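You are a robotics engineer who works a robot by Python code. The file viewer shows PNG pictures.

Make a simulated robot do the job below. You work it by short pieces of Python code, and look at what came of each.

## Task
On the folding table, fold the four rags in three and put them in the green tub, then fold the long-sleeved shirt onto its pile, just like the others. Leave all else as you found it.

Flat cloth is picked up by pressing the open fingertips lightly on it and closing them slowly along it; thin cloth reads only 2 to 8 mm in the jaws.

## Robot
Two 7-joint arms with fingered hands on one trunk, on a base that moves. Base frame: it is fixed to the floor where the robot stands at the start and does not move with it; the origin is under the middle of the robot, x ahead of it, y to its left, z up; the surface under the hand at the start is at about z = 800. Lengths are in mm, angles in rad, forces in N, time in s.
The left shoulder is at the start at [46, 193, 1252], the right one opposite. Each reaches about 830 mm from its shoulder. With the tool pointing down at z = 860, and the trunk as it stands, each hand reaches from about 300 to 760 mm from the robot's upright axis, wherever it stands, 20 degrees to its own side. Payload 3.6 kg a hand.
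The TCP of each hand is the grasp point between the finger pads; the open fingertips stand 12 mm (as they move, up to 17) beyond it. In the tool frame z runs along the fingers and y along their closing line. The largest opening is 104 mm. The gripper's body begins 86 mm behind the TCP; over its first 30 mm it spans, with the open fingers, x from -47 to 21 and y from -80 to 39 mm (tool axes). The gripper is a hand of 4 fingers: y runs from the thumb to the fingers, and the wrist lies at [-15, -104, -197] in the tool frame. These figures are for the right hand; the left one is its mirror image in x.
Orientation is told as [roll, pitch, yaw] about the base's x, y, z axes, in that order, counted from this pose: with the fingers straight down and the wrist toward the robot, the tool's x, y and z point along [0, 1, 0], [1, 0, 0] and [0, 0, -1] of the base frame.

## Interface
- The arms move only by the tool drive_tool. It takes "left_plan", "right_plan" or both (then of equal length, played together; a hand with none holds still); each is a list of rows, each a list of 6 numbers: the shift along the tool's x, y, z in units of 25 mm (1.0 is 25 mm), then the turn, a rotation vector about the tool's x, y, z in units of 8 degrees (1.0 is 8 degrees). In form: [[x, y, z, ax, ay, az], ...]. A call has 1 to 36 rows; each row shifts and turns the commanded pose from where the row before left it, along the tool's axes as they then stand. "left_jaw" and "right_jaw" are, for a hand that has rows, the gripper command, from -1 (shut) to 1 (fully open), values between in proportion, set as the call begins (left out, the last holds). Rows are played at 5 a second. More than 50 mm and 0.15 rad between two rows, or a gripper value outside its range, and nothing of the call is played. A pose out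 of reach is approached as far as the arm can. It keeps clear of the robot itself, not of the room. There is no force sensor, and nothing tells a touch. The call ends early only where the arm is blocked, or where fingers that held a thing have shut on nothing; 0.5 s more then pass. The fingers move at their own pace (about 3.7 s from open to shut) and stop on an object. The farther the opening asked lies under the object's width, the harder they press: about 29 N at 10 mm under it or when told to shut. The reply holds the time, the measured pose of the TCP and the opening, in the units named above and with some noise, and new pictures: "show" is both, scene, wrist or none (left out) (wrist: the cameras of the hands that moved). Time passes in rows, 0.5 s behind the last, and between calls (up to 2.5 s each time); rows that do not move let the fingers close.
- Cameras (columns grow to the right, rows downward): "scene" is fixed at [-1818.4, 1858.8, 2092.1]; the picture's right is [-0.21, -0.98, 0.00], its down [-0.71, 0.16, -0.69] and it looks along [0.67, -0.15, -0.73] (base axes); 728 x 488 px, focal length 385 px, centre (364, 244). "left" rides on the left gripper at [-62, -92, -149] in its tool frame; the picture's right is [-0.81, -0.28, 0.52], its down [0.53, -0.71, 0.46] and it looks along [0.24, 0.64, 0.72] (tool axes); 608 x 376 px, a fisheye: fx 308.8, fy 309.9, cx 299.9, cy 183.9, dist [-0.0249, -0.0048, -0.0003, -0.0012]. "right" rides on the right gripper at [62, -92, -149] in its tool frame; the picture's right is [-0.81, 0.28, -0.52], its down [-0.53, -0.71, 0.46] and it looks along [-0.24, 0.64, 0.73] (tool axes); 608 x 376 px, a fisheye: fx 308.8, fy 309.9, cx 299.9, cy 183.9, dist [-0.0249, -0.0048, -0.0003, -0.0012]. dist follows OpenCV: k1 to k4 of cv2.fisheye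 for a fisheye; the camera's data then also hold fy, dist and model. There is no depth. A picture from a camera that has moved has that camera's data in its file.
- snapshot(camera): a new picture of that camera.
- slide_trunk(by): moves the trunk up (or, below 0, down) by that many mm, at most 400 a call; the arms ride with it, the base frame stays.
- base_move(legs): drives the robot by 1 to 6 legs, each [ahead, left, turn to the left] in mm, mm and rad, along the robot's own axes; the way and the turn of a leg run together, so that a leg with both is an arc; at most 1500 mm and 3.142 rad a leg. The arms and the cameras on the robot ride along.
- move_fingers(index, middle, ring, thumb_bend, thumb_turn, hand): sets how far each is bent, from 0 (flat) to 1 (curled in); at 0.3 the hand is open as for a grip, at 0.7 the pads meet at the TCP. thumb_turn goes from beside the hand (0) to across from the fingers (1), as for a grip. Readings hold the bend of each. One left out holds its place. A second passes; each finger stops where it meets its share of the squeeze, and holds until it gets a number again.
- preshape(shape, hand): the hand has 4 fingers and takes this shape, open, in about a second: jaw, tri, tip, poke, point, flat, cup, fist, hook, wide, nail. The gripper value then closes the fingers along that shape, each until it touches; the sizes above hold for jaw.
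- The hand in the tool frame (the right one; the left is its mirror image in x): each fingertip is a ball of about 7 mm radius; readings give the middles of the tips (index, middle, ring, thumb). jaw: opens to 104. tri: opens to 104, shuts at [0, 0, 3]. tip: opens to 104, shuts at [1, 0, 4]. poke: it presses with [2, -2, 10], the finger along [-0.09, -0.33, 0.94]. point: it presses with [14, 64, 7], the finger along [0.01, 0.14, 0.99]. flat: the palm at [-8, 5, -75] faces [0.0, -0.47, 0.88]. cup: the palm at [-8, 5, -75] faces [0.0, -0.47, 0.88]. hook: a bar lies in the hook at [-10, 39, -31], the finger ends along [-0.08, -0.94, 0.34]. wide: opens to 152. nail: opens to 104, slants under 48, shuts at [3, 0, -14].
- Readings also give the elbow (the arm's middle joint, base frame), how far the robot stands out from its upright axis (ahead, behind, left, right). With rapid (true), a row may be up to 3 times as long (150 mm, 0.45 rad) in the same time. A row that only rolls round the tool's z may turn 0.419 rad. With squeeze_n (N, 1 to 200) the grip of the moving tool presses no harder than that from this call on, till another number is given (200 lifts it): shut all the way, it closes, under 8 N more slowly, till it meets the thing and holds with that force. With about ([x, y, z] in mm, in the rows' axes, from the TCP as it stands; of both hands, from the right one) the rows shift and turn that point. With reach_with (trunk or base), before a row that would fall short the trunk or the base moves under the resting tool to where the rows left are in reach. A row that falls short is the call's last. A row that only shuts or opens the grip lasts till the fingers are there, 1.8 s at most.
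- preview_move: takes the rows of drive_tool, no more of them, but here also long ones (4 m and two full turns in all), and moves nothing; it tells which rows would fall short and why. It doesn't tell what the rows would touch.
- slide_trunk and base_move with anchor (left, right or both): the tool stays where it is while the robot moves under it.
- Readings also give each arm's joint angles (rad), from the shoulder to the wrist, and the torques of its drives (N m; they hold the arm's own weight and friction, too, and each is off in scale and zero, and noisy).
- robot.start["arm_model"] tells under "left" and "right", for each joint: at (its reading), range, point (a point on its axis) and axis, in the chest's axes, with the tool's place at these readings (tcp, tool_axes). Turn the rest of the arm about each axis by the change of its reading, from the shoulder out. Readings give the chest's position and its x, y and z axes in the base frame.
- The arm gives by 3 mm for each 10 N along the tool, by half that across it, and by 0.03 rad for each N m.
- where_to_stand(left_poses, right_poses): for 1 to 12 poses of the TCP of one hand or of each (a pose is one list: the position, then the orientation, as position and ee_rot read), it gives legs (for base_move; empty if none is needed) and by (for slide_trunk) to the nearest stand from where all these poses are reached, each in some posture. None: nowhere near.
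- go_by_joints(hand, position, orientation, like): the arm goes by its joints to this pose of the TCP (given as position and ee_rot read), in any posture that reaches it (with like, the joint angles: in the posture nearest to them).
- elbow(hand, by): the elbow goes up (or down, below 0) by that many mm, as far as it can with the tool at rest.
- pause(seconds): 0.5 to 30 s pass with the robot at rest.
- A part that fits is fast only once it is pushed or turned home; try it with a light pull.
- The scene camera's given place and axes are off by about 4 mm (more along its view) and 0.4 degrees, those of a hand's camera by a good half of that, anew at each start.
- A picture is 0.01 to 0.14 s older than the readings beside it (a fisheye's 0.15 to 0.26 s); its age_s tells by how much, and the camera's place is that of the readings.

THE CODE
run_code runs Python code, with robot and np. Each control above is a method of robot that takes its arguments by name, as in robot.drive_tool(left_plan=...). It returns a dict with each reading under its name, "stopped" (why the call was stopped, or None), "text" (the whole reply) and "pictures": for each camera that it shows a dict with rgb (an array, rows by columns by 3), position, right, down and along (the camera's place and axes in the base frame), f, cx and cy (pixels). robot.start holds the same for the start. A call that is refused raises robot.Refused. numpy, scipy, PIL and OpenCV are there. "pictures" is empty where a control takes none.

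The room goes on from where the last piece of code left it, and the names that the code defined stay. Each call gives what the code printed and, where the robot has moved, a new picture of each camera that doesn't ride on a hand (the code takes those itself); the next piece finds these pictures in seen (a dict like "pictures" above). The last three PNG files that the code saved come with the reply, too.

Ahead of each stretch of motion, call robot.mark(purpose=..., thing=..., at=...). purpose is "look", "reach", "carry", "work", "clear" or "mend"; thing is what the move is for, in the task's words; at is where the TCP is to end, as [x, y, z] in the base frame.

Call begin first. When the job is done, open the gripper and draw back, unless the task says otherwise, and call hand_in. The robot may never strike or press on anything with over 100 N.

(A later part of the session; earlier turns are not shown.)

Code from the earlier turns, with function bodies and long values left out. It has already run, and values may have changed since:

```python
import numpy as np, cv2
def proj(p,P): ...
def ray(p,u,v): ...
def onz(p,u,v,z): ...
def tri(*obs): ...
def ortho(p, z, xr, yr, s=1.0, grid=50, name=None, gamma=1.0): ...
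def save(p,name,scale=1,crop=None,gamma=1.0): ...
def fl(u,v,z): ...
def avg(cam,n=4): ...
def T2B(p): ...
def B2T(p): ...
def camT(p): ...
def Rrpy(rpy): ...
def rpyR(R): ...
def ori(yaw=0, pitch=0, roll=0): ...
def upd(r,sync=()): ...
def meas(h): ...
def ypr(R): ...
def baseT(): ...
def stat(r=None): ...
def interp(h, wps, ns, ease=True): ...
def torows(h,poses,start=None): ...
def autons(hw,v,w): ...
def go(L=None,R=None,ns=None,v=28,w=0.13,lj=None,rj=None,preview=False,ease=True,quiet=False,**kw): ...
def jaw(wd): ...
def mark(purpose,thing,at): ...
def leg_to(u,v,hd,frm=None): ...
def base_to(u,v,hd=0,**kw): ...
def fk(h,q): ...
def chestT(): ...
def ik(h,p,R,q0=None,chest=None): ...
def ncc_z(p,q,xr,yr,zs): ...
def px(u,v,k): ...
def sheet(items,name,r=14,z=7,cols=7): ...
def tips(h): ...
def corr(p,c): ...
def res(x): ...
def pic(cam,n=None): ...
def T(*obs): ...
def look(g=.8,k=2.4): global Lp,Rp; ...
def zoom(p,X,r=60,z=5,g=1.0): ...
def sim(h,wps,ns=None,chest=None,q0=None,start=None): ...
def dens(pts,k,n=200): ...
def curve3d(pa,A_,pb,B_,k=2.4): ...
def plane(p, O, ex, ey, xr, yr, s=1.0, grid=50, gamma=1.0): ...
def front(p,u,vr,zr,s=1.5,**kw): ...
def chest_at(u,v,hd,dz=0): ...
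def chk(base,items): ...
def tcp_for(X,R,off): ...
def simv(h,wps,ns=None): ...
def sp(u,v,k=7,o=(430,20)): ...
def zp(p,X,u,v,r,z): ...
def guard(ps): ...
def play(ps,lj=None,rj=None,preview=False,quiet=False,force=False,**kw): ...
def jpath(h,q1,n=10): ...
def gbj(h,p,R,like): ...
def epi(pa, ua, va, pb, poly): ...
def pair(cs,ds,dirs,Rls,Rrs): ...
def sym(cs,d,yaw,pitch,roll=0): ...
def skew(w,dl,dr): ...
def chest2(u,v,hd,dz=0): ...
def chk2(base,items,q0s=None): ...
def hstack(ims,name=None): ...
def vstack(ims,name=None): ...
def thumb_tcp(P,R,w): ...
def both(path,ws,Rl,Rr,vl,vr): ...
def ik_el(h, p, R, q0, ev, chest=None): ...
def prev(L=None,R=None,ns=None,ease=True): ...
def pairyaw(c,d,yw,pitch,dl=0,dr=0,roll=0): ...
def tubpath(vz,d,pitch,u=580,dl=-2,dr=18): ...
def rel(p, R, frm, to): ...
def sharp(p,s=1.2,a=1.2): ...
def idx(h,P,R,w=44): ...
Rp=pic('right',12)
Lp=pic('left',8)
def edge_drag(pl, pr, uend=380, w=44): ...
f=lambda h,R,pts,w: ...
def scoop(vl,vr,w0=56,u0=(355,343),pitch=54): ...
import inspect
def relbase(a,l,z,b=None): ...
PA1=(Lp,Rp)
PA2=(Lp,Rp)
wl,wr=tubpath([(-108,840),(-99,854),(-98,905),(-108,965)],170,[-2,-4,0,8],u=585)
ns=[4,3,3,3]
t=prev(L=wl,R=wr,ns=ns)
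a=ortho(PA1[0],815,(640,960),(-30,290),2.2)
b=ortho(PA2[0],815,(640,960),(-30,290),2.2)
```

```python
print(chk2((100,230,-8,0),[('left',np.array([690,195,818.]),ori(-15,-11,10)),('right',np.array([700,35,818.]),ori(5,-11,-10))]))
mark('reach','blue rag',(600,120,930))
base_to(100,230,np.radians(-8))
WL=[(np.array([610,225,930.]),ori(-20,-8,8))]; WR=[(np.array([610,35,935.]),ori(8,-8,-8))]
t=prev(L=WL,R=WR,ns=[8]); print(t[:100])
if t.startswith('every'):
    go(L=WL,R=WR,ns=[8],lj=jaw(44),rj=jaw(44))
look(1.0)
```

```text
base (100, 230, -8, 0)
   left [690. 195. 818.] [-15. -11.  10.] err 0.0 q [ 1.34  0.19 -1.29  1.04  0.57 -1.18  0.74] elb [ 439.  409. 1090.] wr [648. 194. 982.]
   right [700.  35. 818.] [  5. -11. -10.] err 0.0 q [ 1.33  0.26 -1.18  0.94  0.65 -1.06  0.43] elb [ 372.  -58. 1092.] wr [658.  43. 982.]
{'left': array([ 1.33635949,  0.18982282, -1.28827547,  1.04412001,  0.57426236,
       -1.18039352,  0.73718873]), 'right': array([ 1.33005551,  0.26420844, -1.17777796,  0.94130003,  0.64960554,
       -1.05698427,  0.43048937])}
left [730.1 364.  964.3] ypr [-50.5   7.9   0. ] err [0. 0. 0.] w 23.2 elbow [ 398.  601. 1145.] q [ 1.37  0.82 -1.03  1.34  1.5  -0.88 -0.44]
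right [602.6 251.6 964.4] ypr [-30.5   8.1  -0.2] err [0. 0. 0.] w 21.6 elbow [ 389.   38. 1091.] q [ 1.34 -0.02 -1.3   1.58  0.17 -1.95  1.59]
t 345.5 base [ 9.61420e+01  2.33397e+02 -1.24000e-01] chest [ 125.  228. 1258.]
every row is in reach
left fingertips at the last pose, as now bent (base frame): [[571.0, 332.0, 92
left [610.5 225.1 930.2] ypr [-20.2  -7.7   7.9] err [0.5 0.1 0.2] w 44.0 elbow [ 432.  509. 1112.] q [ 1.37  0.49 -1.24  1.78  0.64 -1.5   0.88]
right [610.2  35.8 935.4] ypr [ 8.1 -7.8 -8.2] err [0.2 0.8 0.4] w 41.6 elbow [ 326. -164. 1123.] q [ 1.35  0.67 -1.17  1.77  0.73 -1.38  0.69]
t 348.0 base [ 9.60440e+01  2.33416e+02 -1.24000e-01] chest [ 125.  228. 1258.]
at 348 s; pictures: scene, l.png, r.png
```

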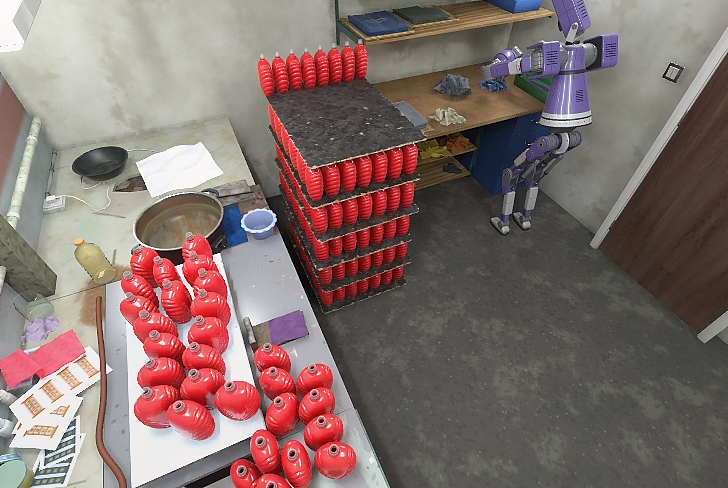

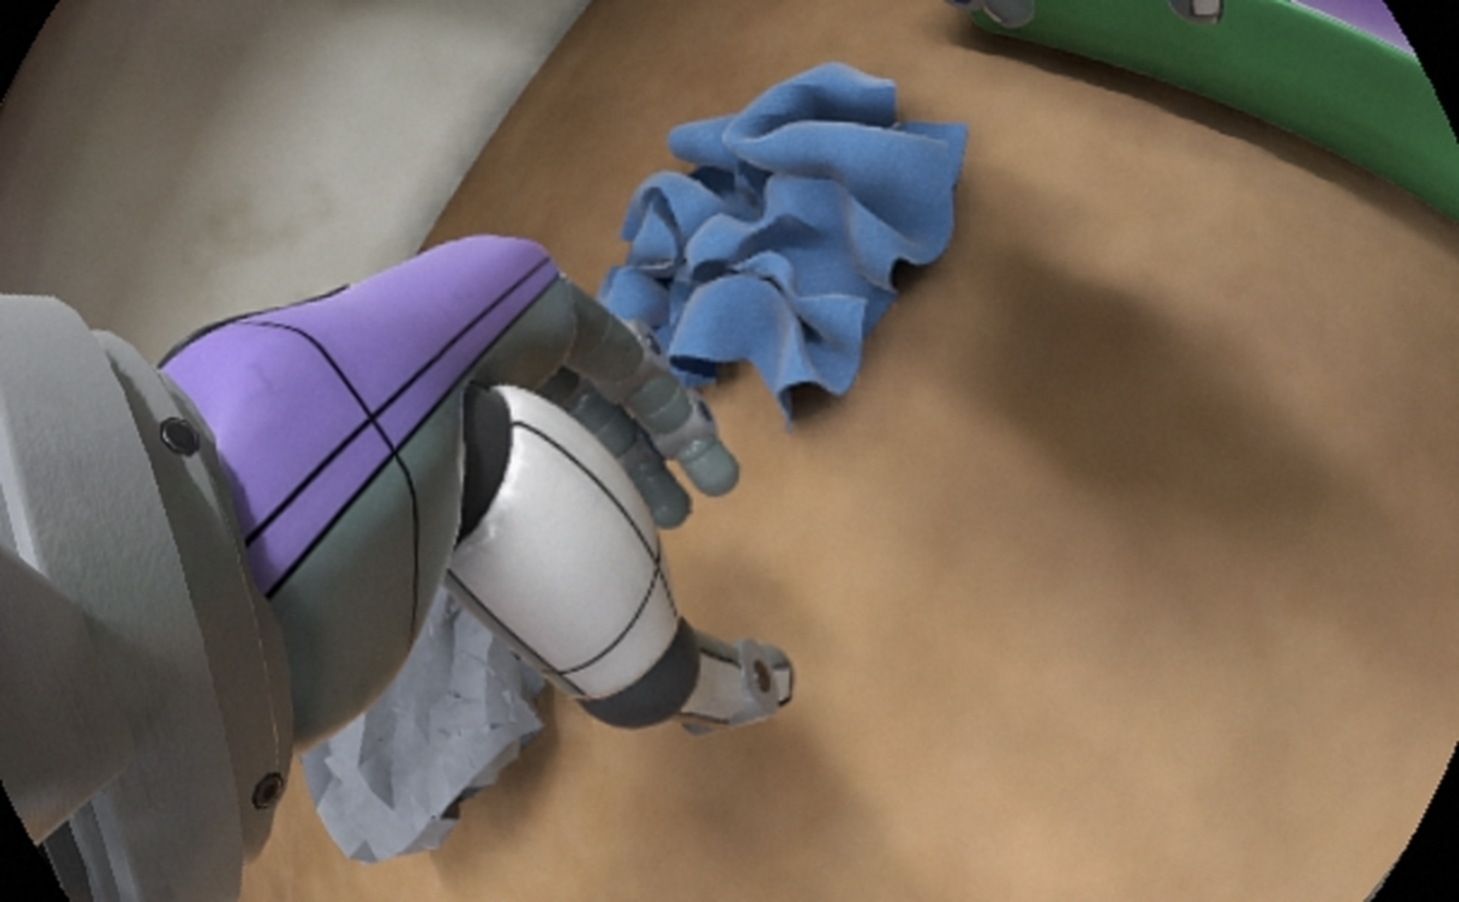

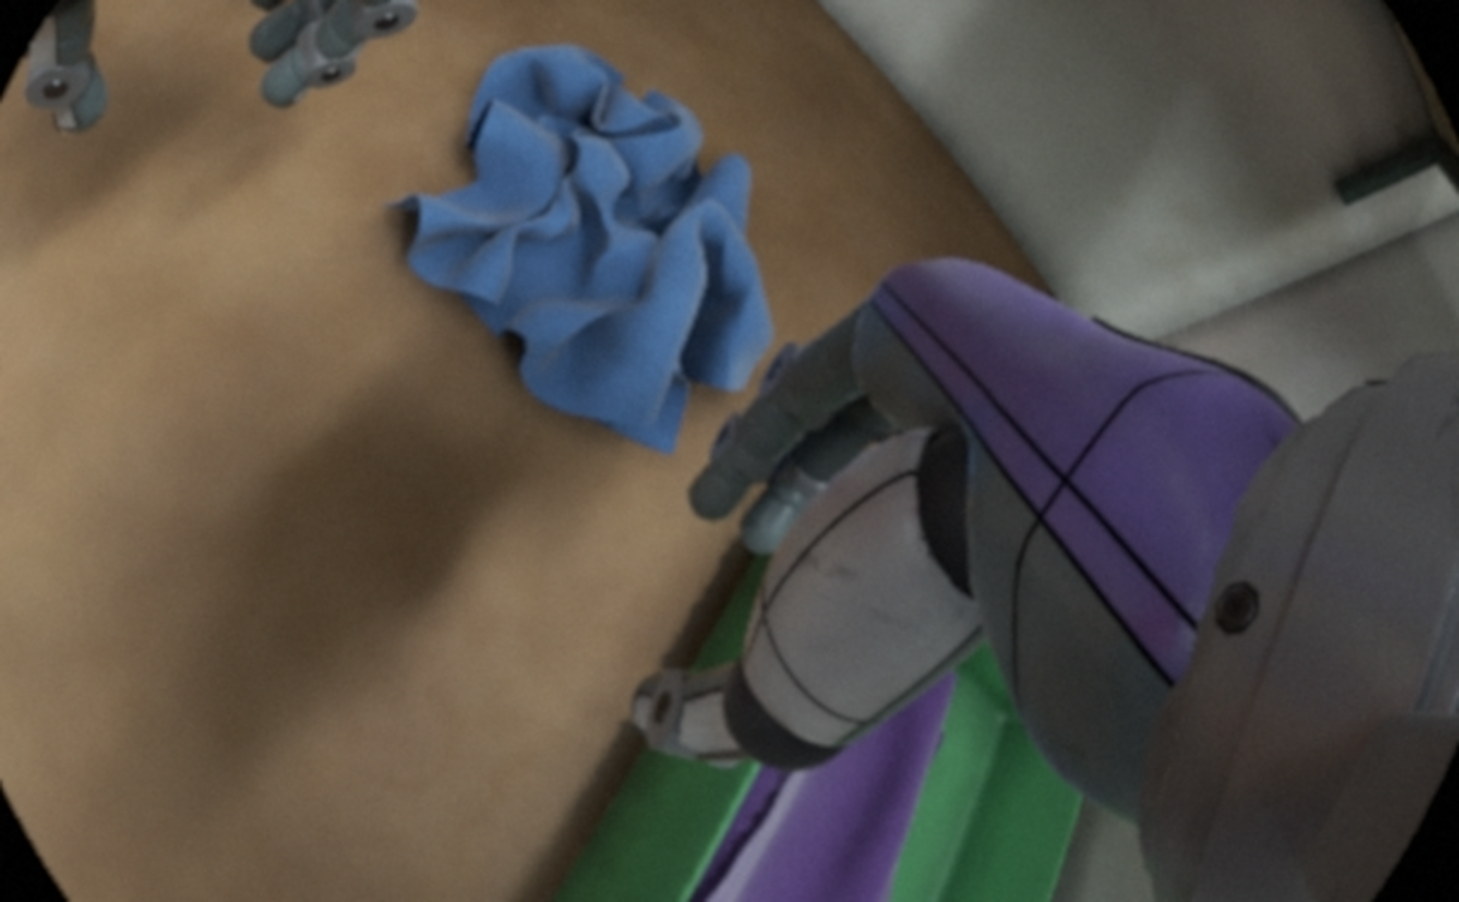

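```python
PB1=(Lp,Rp)
pts=[((967,125),(672,451)),((950,250),(525,385)),((893,262),(512,333)),((890,292),(496,333)),((866,299),(498,303)),((850,392),(412,268)),((792,385),(416,197)),((790,430),(388,207))]
X=[]
for a,b in pts:
    x,e=T((Lp,*a,2.4),(Rp,*b,2.4)); X.append(x); print(x,e)
X=np.array(X); print(np.linalg.norm(np.diff(X,axis=0),axis=1).sum())
from PIL import Image
def crop(p,box,z=6,g=1.0):
    im=Image.fromarray(np.clip(255*(p['rgb']/255.)**g,0,255).astype(np.uint8)).crop(box); return im.resize((im.width*z,im.height*z),Image.BICUBIC)
crop(Lp,(240,15,420,195),7,.9).save('l.png'); crop(Rp,(150,10,335,195),7,.8).save('r.png')
```

```text
[723.3  24.9 803.4] [0.3, 0.3]
[677.6  97.  827.1] [1.6, 1.6]
[684.9 115.9 840.8] [1.2, 1.2]
[697.  121.9 813.1] [1.6, 1.6]
[706.6 130.3 813.7] [0.4, 0.4]
[692.7 168.7 804.3] [0.2, 0.2]
[689.1 180.5 848. ] [1.2, 1.2]
[703.7 197.8 808.4] [0.7, 0.7]
289.56562012567775
at 348 s; pictures: l.png, r.png
```

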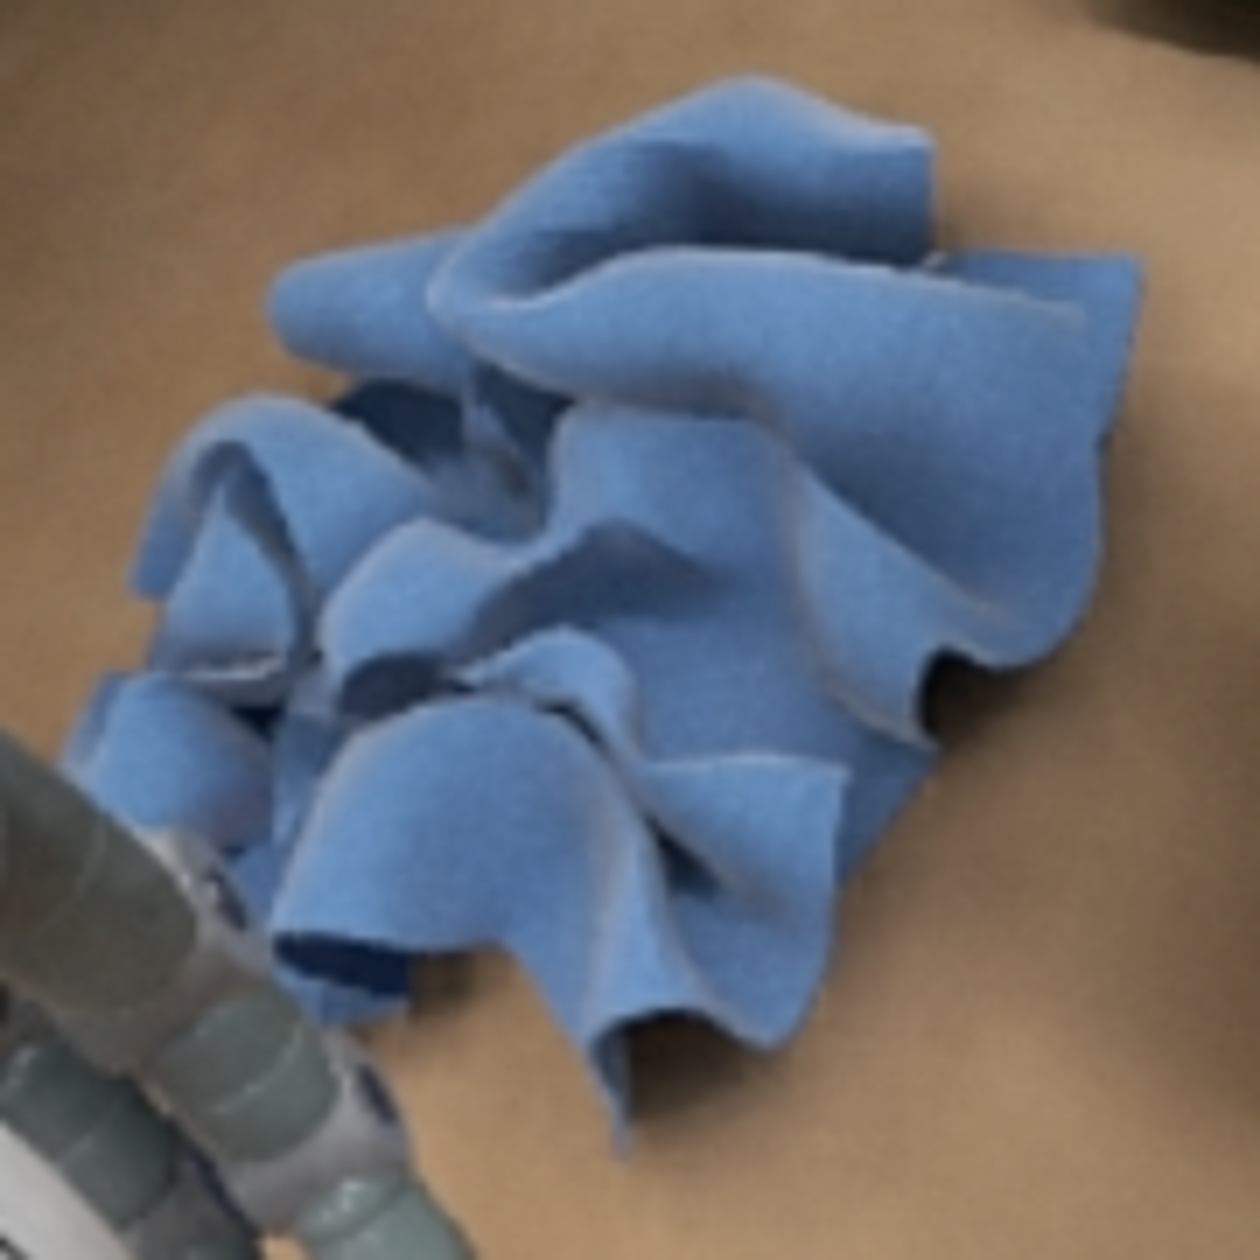

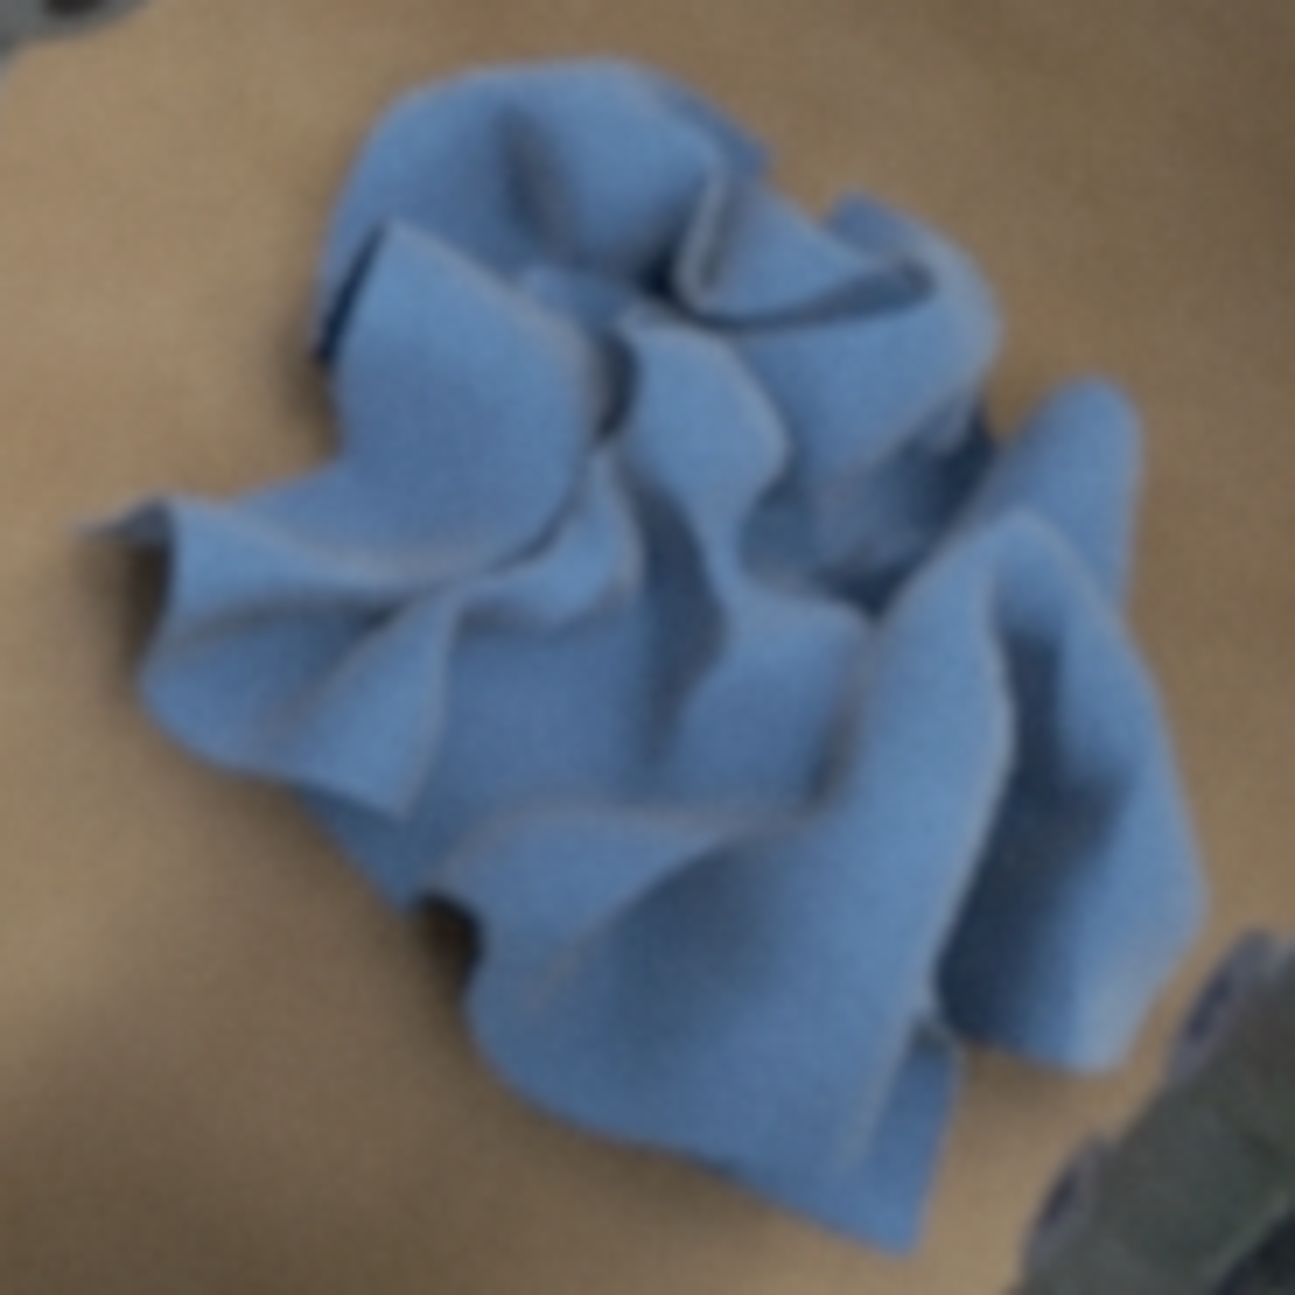

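```python
def cl(x,y,o=(240,15),z=7): return (o[0]+(x+.5)/z-.5+.0, o[1]+(y+.5)/z-.5)
def cr(x,y,o=(150,10),z=7): return (o[0]+(x+.5)/z-.5, o[1]+(y+.5)/z-.5)
def TT(a,b,Lq=None,Rq_=None,ol=(240,15),orr=(150,10),z=7):
    Lq=Lq or Lp; Rq_=Rq_ or Rp
    return T((Lq,*cl(*a,ol,z),1),(Rq_,*cr(*b,orr,z),1))
for n,a,b in [('A',(1140,258),(910,1255)),('B',(1100,440),(730,1170)),('C',(1070,635),(480,1040)),('D',(935,655),(440,888)),('E',(935,750),(405,910)),('G',(848,772),(405,815)),('H',(775,1048),(140,690)),('I',(610,1025),(168,502)),('J',(625,1160),(72,530)),
   ('K',(500,945),(342,465)),('M',(275,940),(390,222)),('N',(410,1010),(320,362)),('P',(935,262),(958,1052)),('Q',(930,135),(1110,1070)),('far',(275,300),(1100,385)),('fl',(135,590),(850,195)),('fl2',(110,678),(765,155))]:
    print(n,*TT(a,b))
a=ortho(Lp,815,(640,940),(-20,280),2.4); b=ortho(Rp,815,(640,940),(-20,280),2.4,gamma=.8)
hstack([a,b],'o.png')
```

```text
A [723.3  24.1 802.8] [0.6, 0.6]
B [719.8  53.3 788.2] [0.6, 0.6]
C [681.9  98.5 823. ] [1.1, 1.1]
D [679.5 116.9 849. ] [0.0, 0.0]
E [698.8 120.1 808.1] [0.5, 0.5]
G [708.5 130.3 810.6] [0.2, 0.2]
H [691.6 171.9 809.1] [0.4, 0.4]
I [694.9 182.8 842.2] [0.3, 0.3]
J [701.9 198.9 809.8] [0.5, 0.5]
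K [754.5 183.7 801. ] [1.1, 1.1]
M [766.1 203.5 836.2] [0.2, 0.2]
N [769.9 202.9 795.2] [0.0, 0.0]
P [759.6  38.5 803.6] [0.9, 0.9]
Q [774.4  16.2 810.2] [0.5, 0.5]
far [861.7 105.1 842.7] [0.1, 0.1]
fl [875.4 167.1 820.5] [0.0, 0.0]
fl2 [870.5 184.9 816.5] [0.3, 0.3]
at 348 s; pictures: o.png
```

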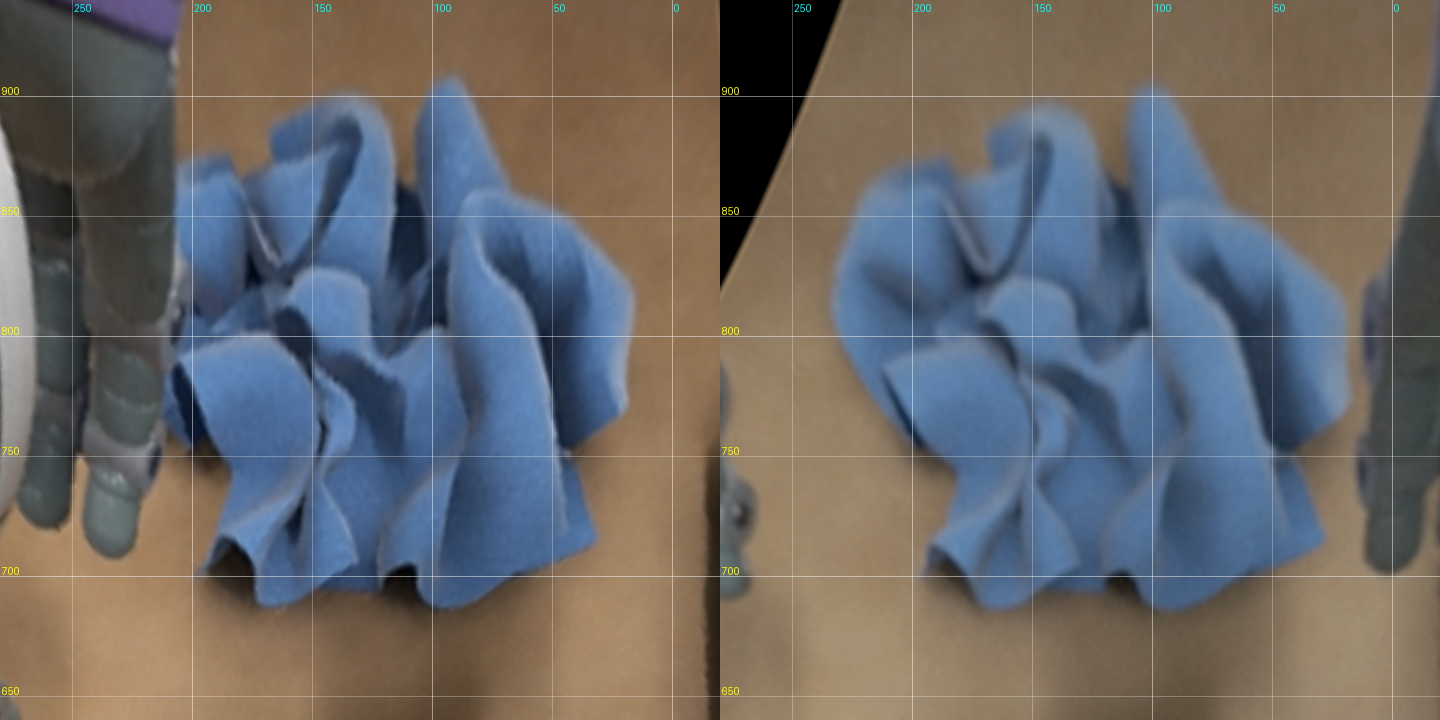

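```python
RL=ori(-20,-11,10); RR=ori(6,-11,-10)
fw=lambda h,R,pts,w=44:[(idx(h,p,R,w),R) for p in pts]
WL=fw('left',RL,[(720,205,868),(718,195,830),(716,189,807)]); WR=fw('right',RR,[(730,36,868),(734,36,830),(734,36,807)])
t=prev(L=WL,R=WR,ns=[5,2,3]); print(t[:60]); print(sim('right',WR,[5,2,3]))
mark('reach','blue rag',(700,115,812))
go(L=WL,R=WR,ns=[5,2,3])
print(tips('left'),tips('right'))
look(.9)
```

```text
every row is in reach
left fingertips at the last pose, as n
right maxerr 0.0 q [ 1.36  0.29 -1.23  0.9   0.72 -1.01  0.4 ] elbow [ 378.  -59. 1100.] v range -157.0 -59.0 zmin 1100.0 wrist [665.  35. 981.]
[ 1.36016798  0.2873185  -1.22752388  0.90310276  0.71655338 -1.01083189
  0.40329185]
left [692.5 203.2 818.8] ypr [-19.8 -10.7   9.9] err [ 0.6 -0.2  1.9] w 44.0 elbow [ 435.  419. 1091.] q [ 1.34  0.2  -1.29  1.04  0.61 -1.13  0.64]
right [707.6  28.7 818.8] ypr [  5.9 -10.6  -9.9] err [0.5 0.8 1.9] w 41.6 elbow [ 378.  -60. 1100.] q [ 1.36  0.29 -1.22  0.91  0.71 -1.01  0.41]
t 350.3 base [ 9.61420e+01  2.33397e+02 -1.24000e-01] chest [ 124.  228. 1259.]
[[716.22025238 188.67739358 807.99079324]
 [722.17241252 204.06891237 811.15985287]
 [729.8191958  218.9205821  818.34348788]
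 [664.41607529 214.46517486 822.13178233]] [[734.66561937  36.67113827 808.3468474 ]
 [736.7698899   19.97626032 811.99007339]
 [740.27722353   4.09652637 818.64609778]
 [677.57714664  25.02337732 821.96984069]]
at 350 s; pictures: scene, l.png, r.png
```

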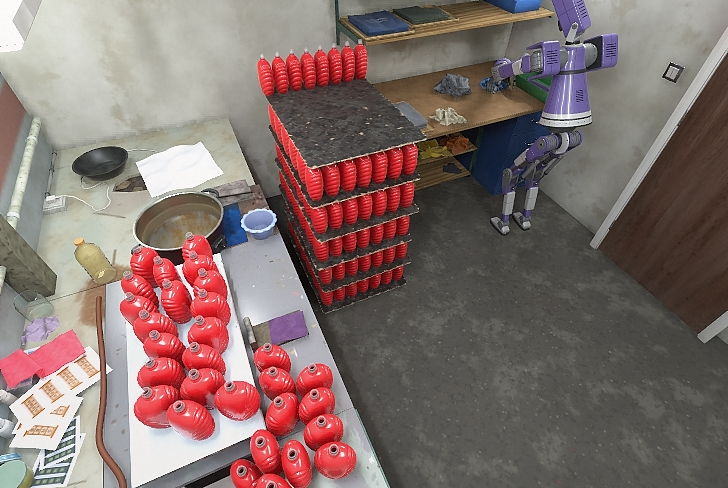

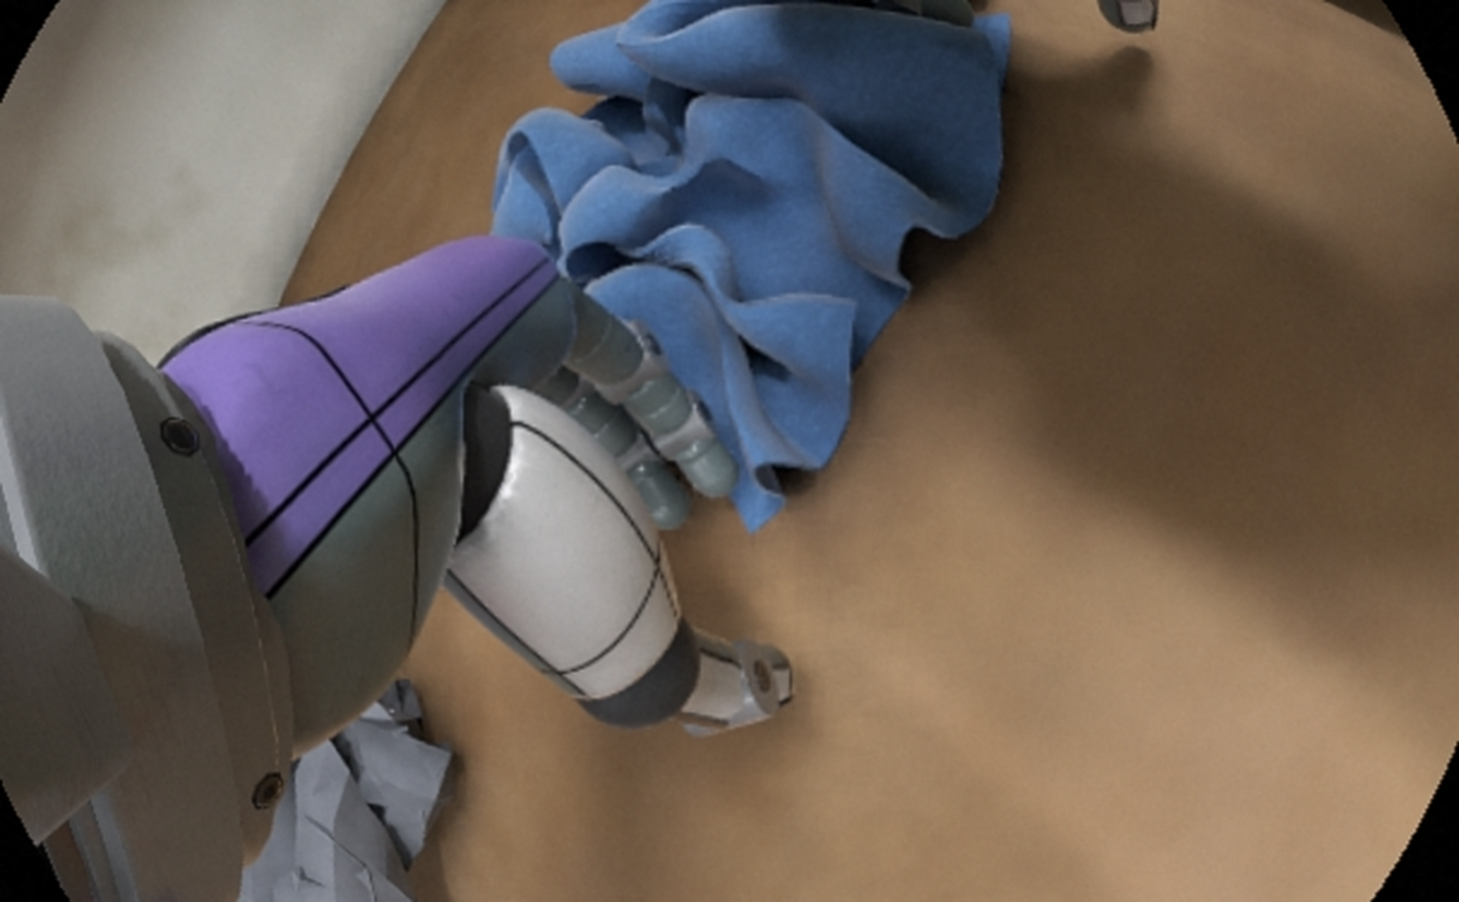

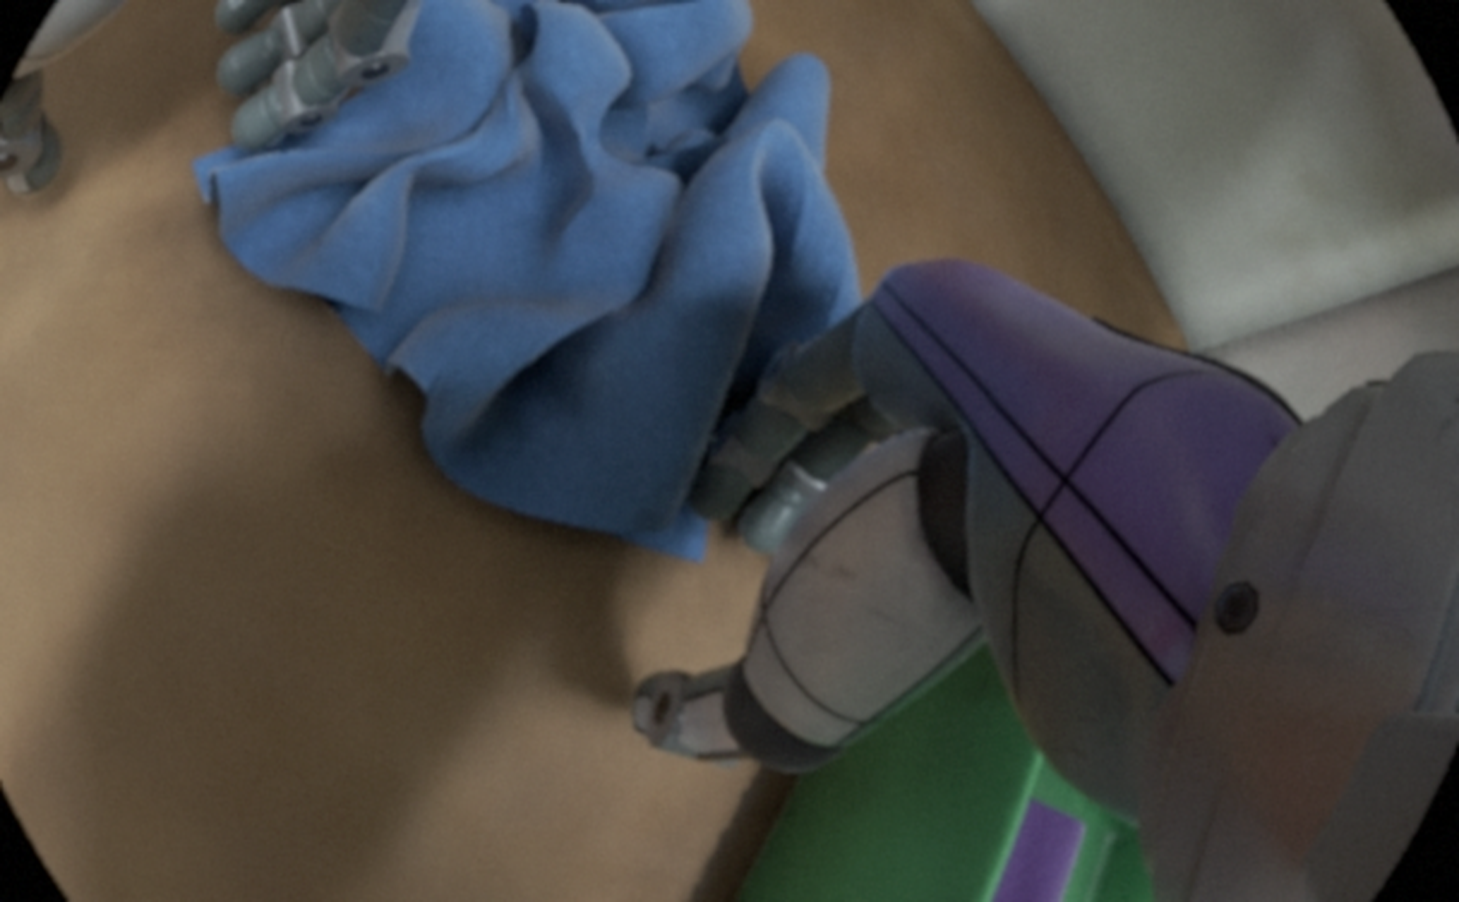

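```python
tl,tr=tips('left')[0],tips('right')[0]
a=ortho(Lp,803,(670,770),(140,240),6); b=ortho(Rp,803,(690,790),(0,100),6,gamma=.7)
c=ortho(Rp,803,(670,770),(140,240),6,gamma=.7); d=ortho(Lp,803,(690,790),(0,100),6,gamma=.7)
from PIL import ImageDraw
def dot(im,ur,vr,s,p):
    im=im if isinstance(im,Image.Image) else Image.fromarray(im)
    dr=ImageDraw.Draw(im); x=(vr[1]-p[1])*s; y=(ur[1]-p[0])*s; dr.ellipse((x-4,y-4,x+4,y+4),outline='red'); return im
print(type(a))
a=dot(a,(670,770),(140,240),6,tl); c=dot(c,(670,770),(140,240),6,tl); b=dot(b,(690,790),(0,100),6,tr); d=dot(d,(690,790),(0,100),6,tr)
vstack([hstack([a,b]),hstack([c,d])],'o.png')
```

```text
<class 'PIL.Image.Image'>
at 350 s; pictures: o.png
```

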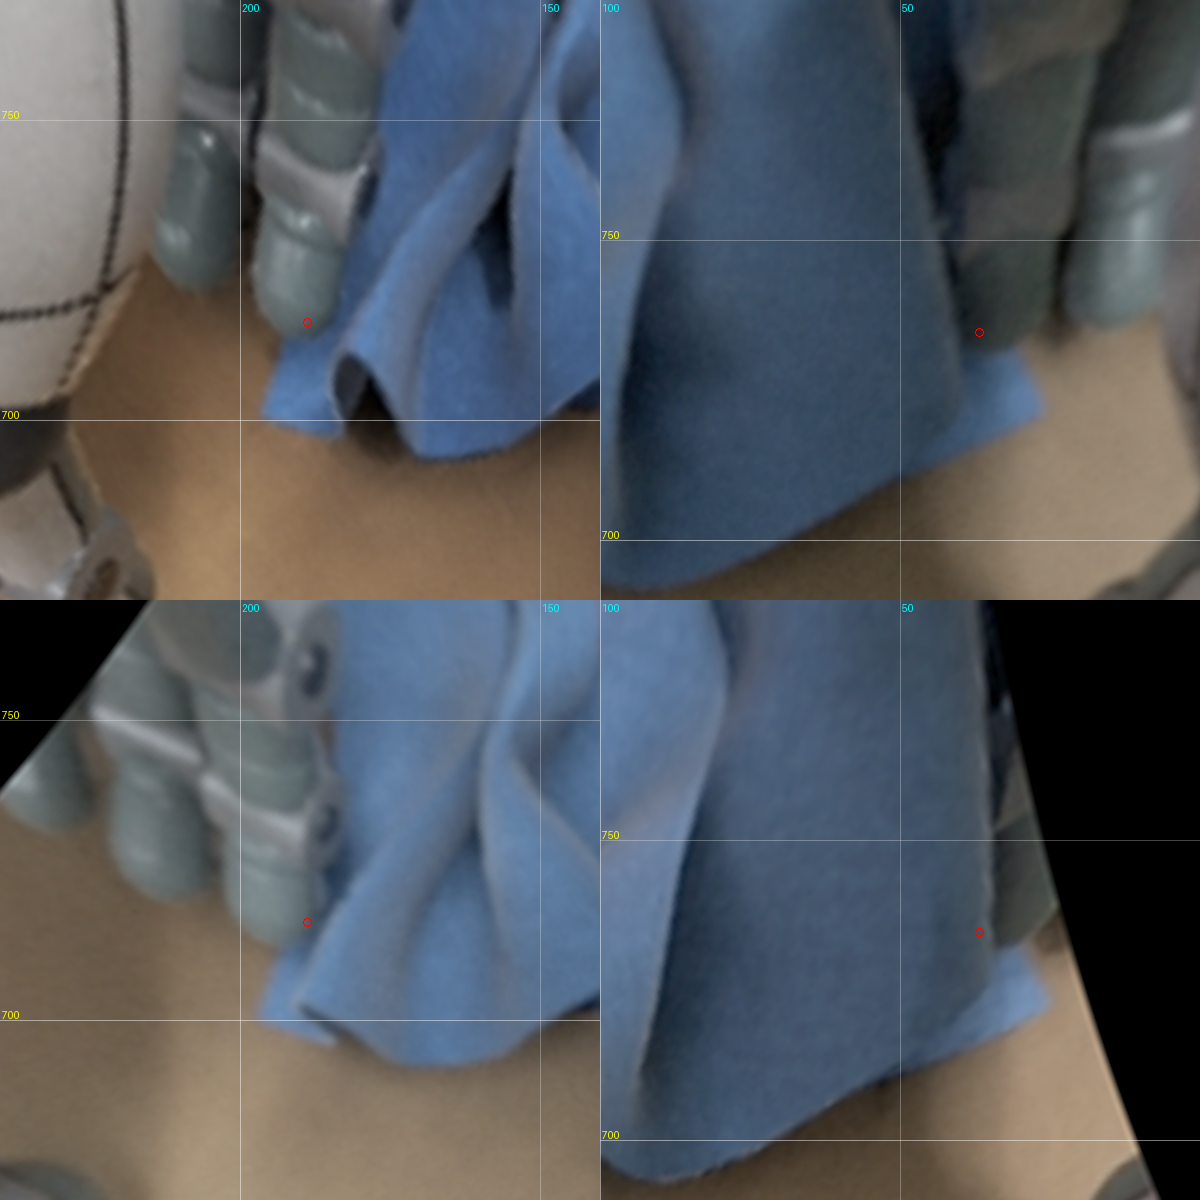

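```python
mark('work','blue rag',(620,160,815))
WL=fw('left',RL,[(690,208,806.5),(630,288,806.5)]); WR=fw('right',RR,[(710,34,806.5),(655,30,806.5)])
go(L=WL,R=WR,ns=[4,7])
look(.9)
```

```text
left [607.6 300.5 819.2] ypr [-20.  -10.3   9.8] err [ 1.7 -1.9  2.8] w 44.3 elbow [ 394.  552. 1082.] q [ 1.2   0.63 -1.31  1.67  0.54 -1.23  0.81]
right [628.9  23.  818.9] ypr [  6.  -10.5 -10. ] err [0.8 1.1 2.5] w 43.2 elbow [ 328. -129. 1084.] q [ 1.24  0.54 -1.25  1.42  0.61 -1.15  0.64]
t 352.8 base [ 9.61420e+01  2.33397e+02 -1.24000e-01] chest [ 125.  228. 1258.]
at 353 s; pictures: scene, l.png, r.png
```

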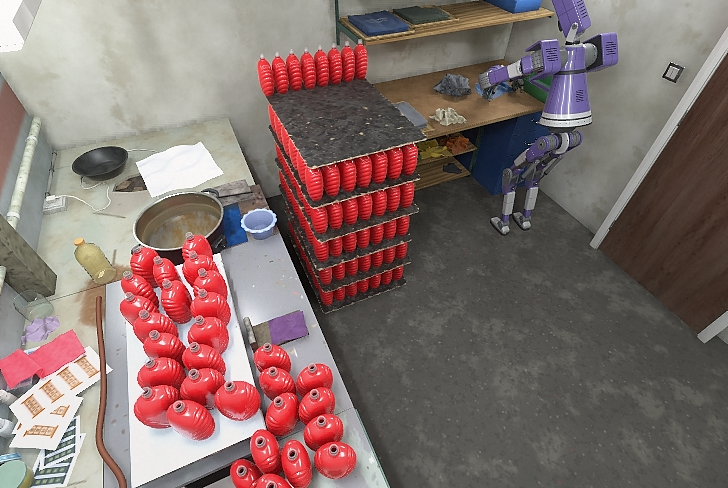

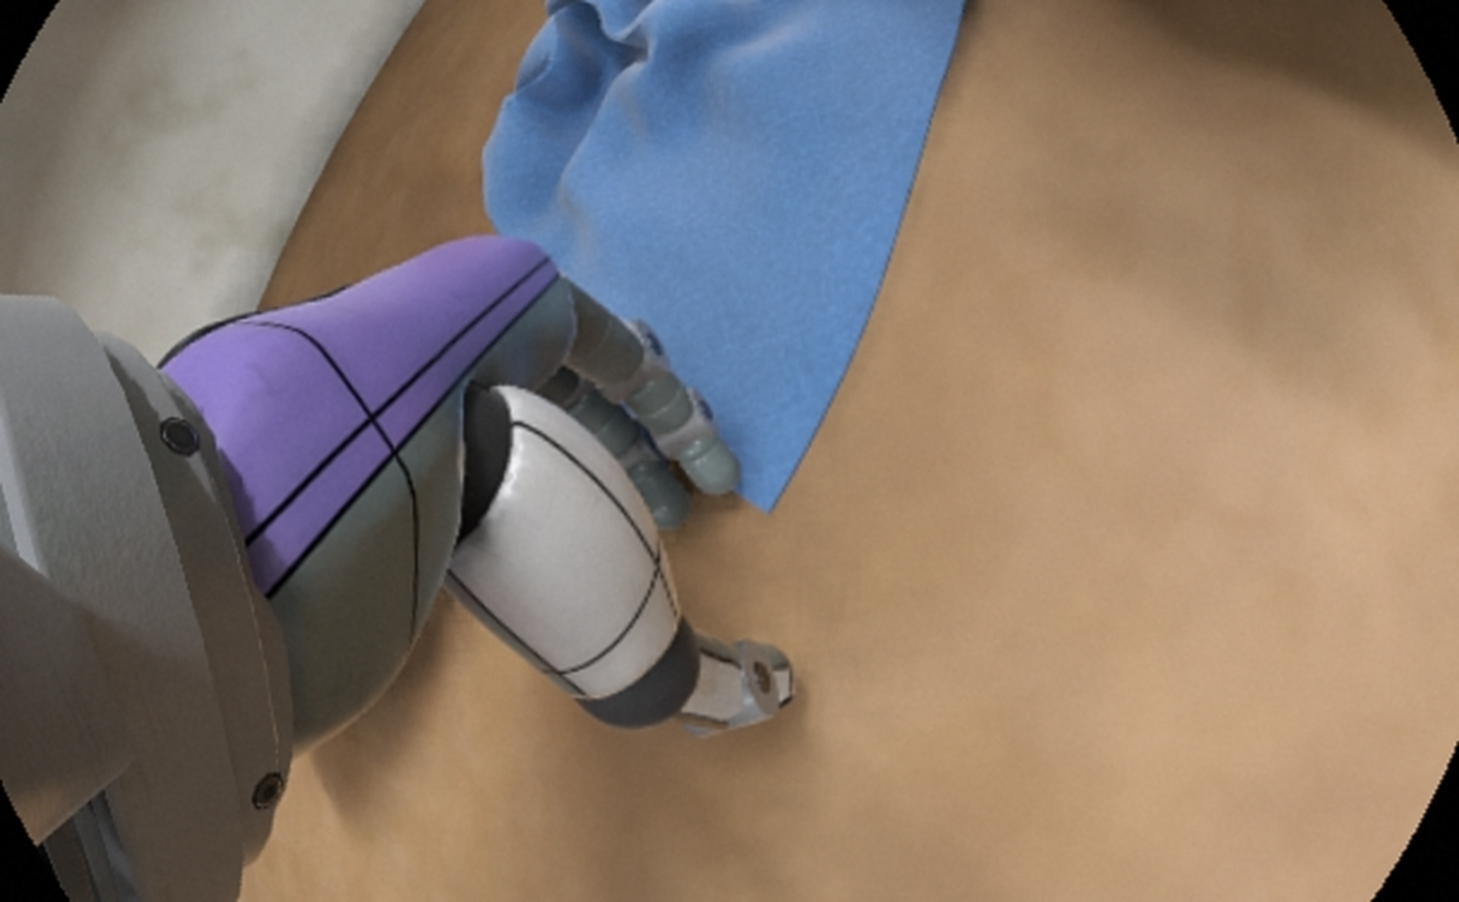

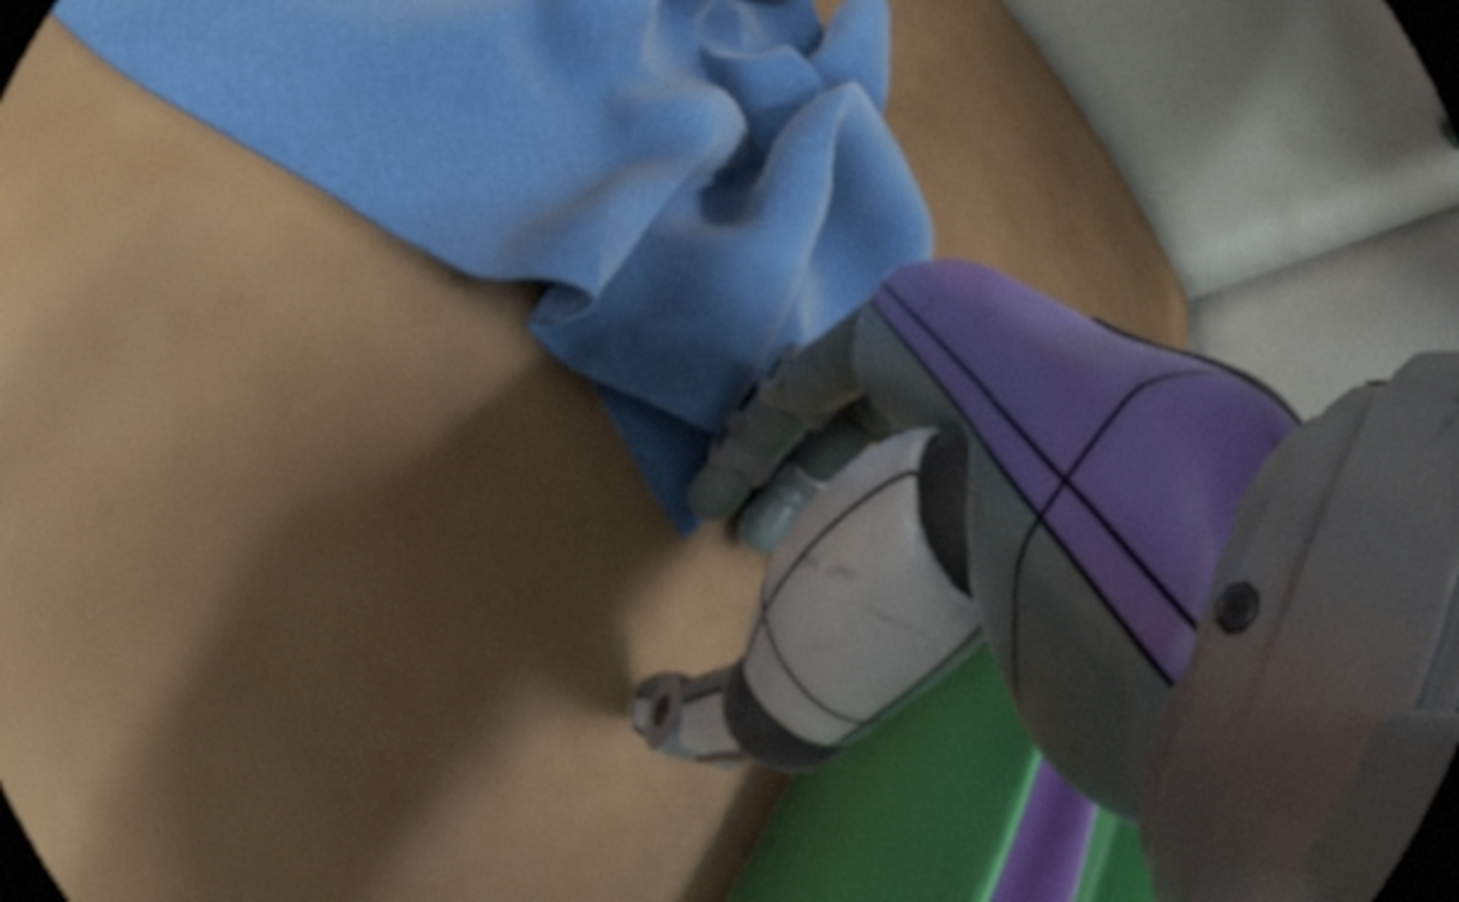

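```python
WL=fw('left',RL,[(560,270,806.5),(470,235,806.5)])
WR=[(idx('right',(650,35,850),RR),RR),(np.array([520,45,935.]),ori(25,0,-5))]
t=prev(L=WL,R=WR,ns=[5,6]); print(t[:60]); print(sim('left',WL,[5,6])); print(sim('right',WR,[5,6]))
```

```text
every row is in reach
left fingertips at the last pose, as n
left maxerr 0.0 q [ 1.02  0.58 -1.44  2.11  0.27 -1.59  1.14] elbow [ 360.  542. 1039.] v range 542.0 560.0 zmin 1039.0 wrist [404. 252. 981.]
[ 1.01603404  0.58277999 -1.4351415   2.10889186  0.2686336  -1.58964503
  1.13950094]
right maxerr 0.0 q [ 1.19  0.97 -1.17  2.19  0.7  -1.12  0.62] elbow [ 246. -225. 1131.] v range -225.0 -129.0 zmin 1085.0 wrist [ 456.   13. 1089.]
[ 1.19333398  0.97227097 -1.16571573  2.18576755  0.70495838 -1.12480697
  0.62379959]
at 353 s; pictures: scene
```

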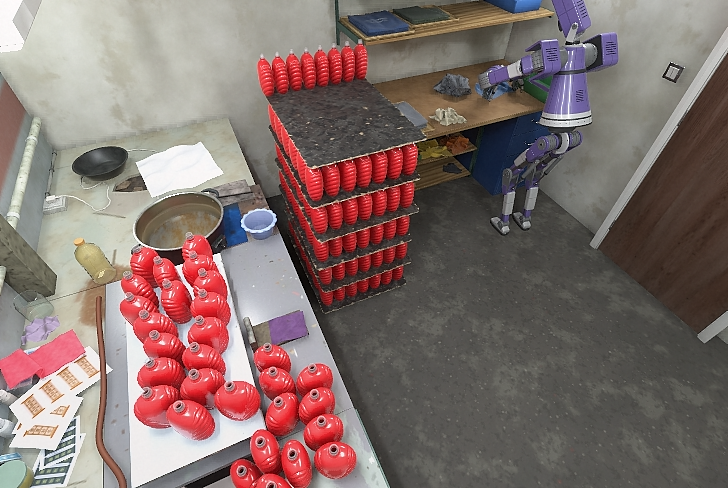

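```python
WR=[(idx('right',(648,42,855),RR),RR),(np.array([565,75,940.]),ori(5,0,-5))]
print(sim('right',WR,[5,6]))
mark('work','blue rag',(447,247,818))
go(L=WL,R=WR,ns=[5,6])
look(.9)
```

```text
right maxerr 0.0 q [ 1.24  0.71 -1.16  2.05  0.52 -1.43  0.95] elbow [ 303. -172. 1103.] v range -172.0 -129.0 zmin 1085.0 wrist [ 494.   67. 1094.]
[ 1.24014257  0.70939297 -1.16478573  2.05385525  0.52462506 -1.43461831
  0.95447792]
left [447.7 248.9 818.6] ypr [-19.7 -10.3  10. ] err [ 1.8 -0.5  2.2] w 44.3 elbow [ 363.  542. 1041.] q [ 1.03  0.58 -1.45  2.12  0.26 -1.59  1.16]
right [565.   75.7 940.1] ypr [ 5.2 -0.  -4.9] err [0.  0.7 0.1] w 43.2 elbow [ 303. -173. 1103.] q [ 1.24  0.71 -1.17  2.06  0.53 -1.43  0.95]
t 356.0 base [ 9.60440e+01  2.33416e+02 -1.24000e-01] chest [ 125.  228. 1258.]
at 356 s; pictures: scene, l.png, r.png
```

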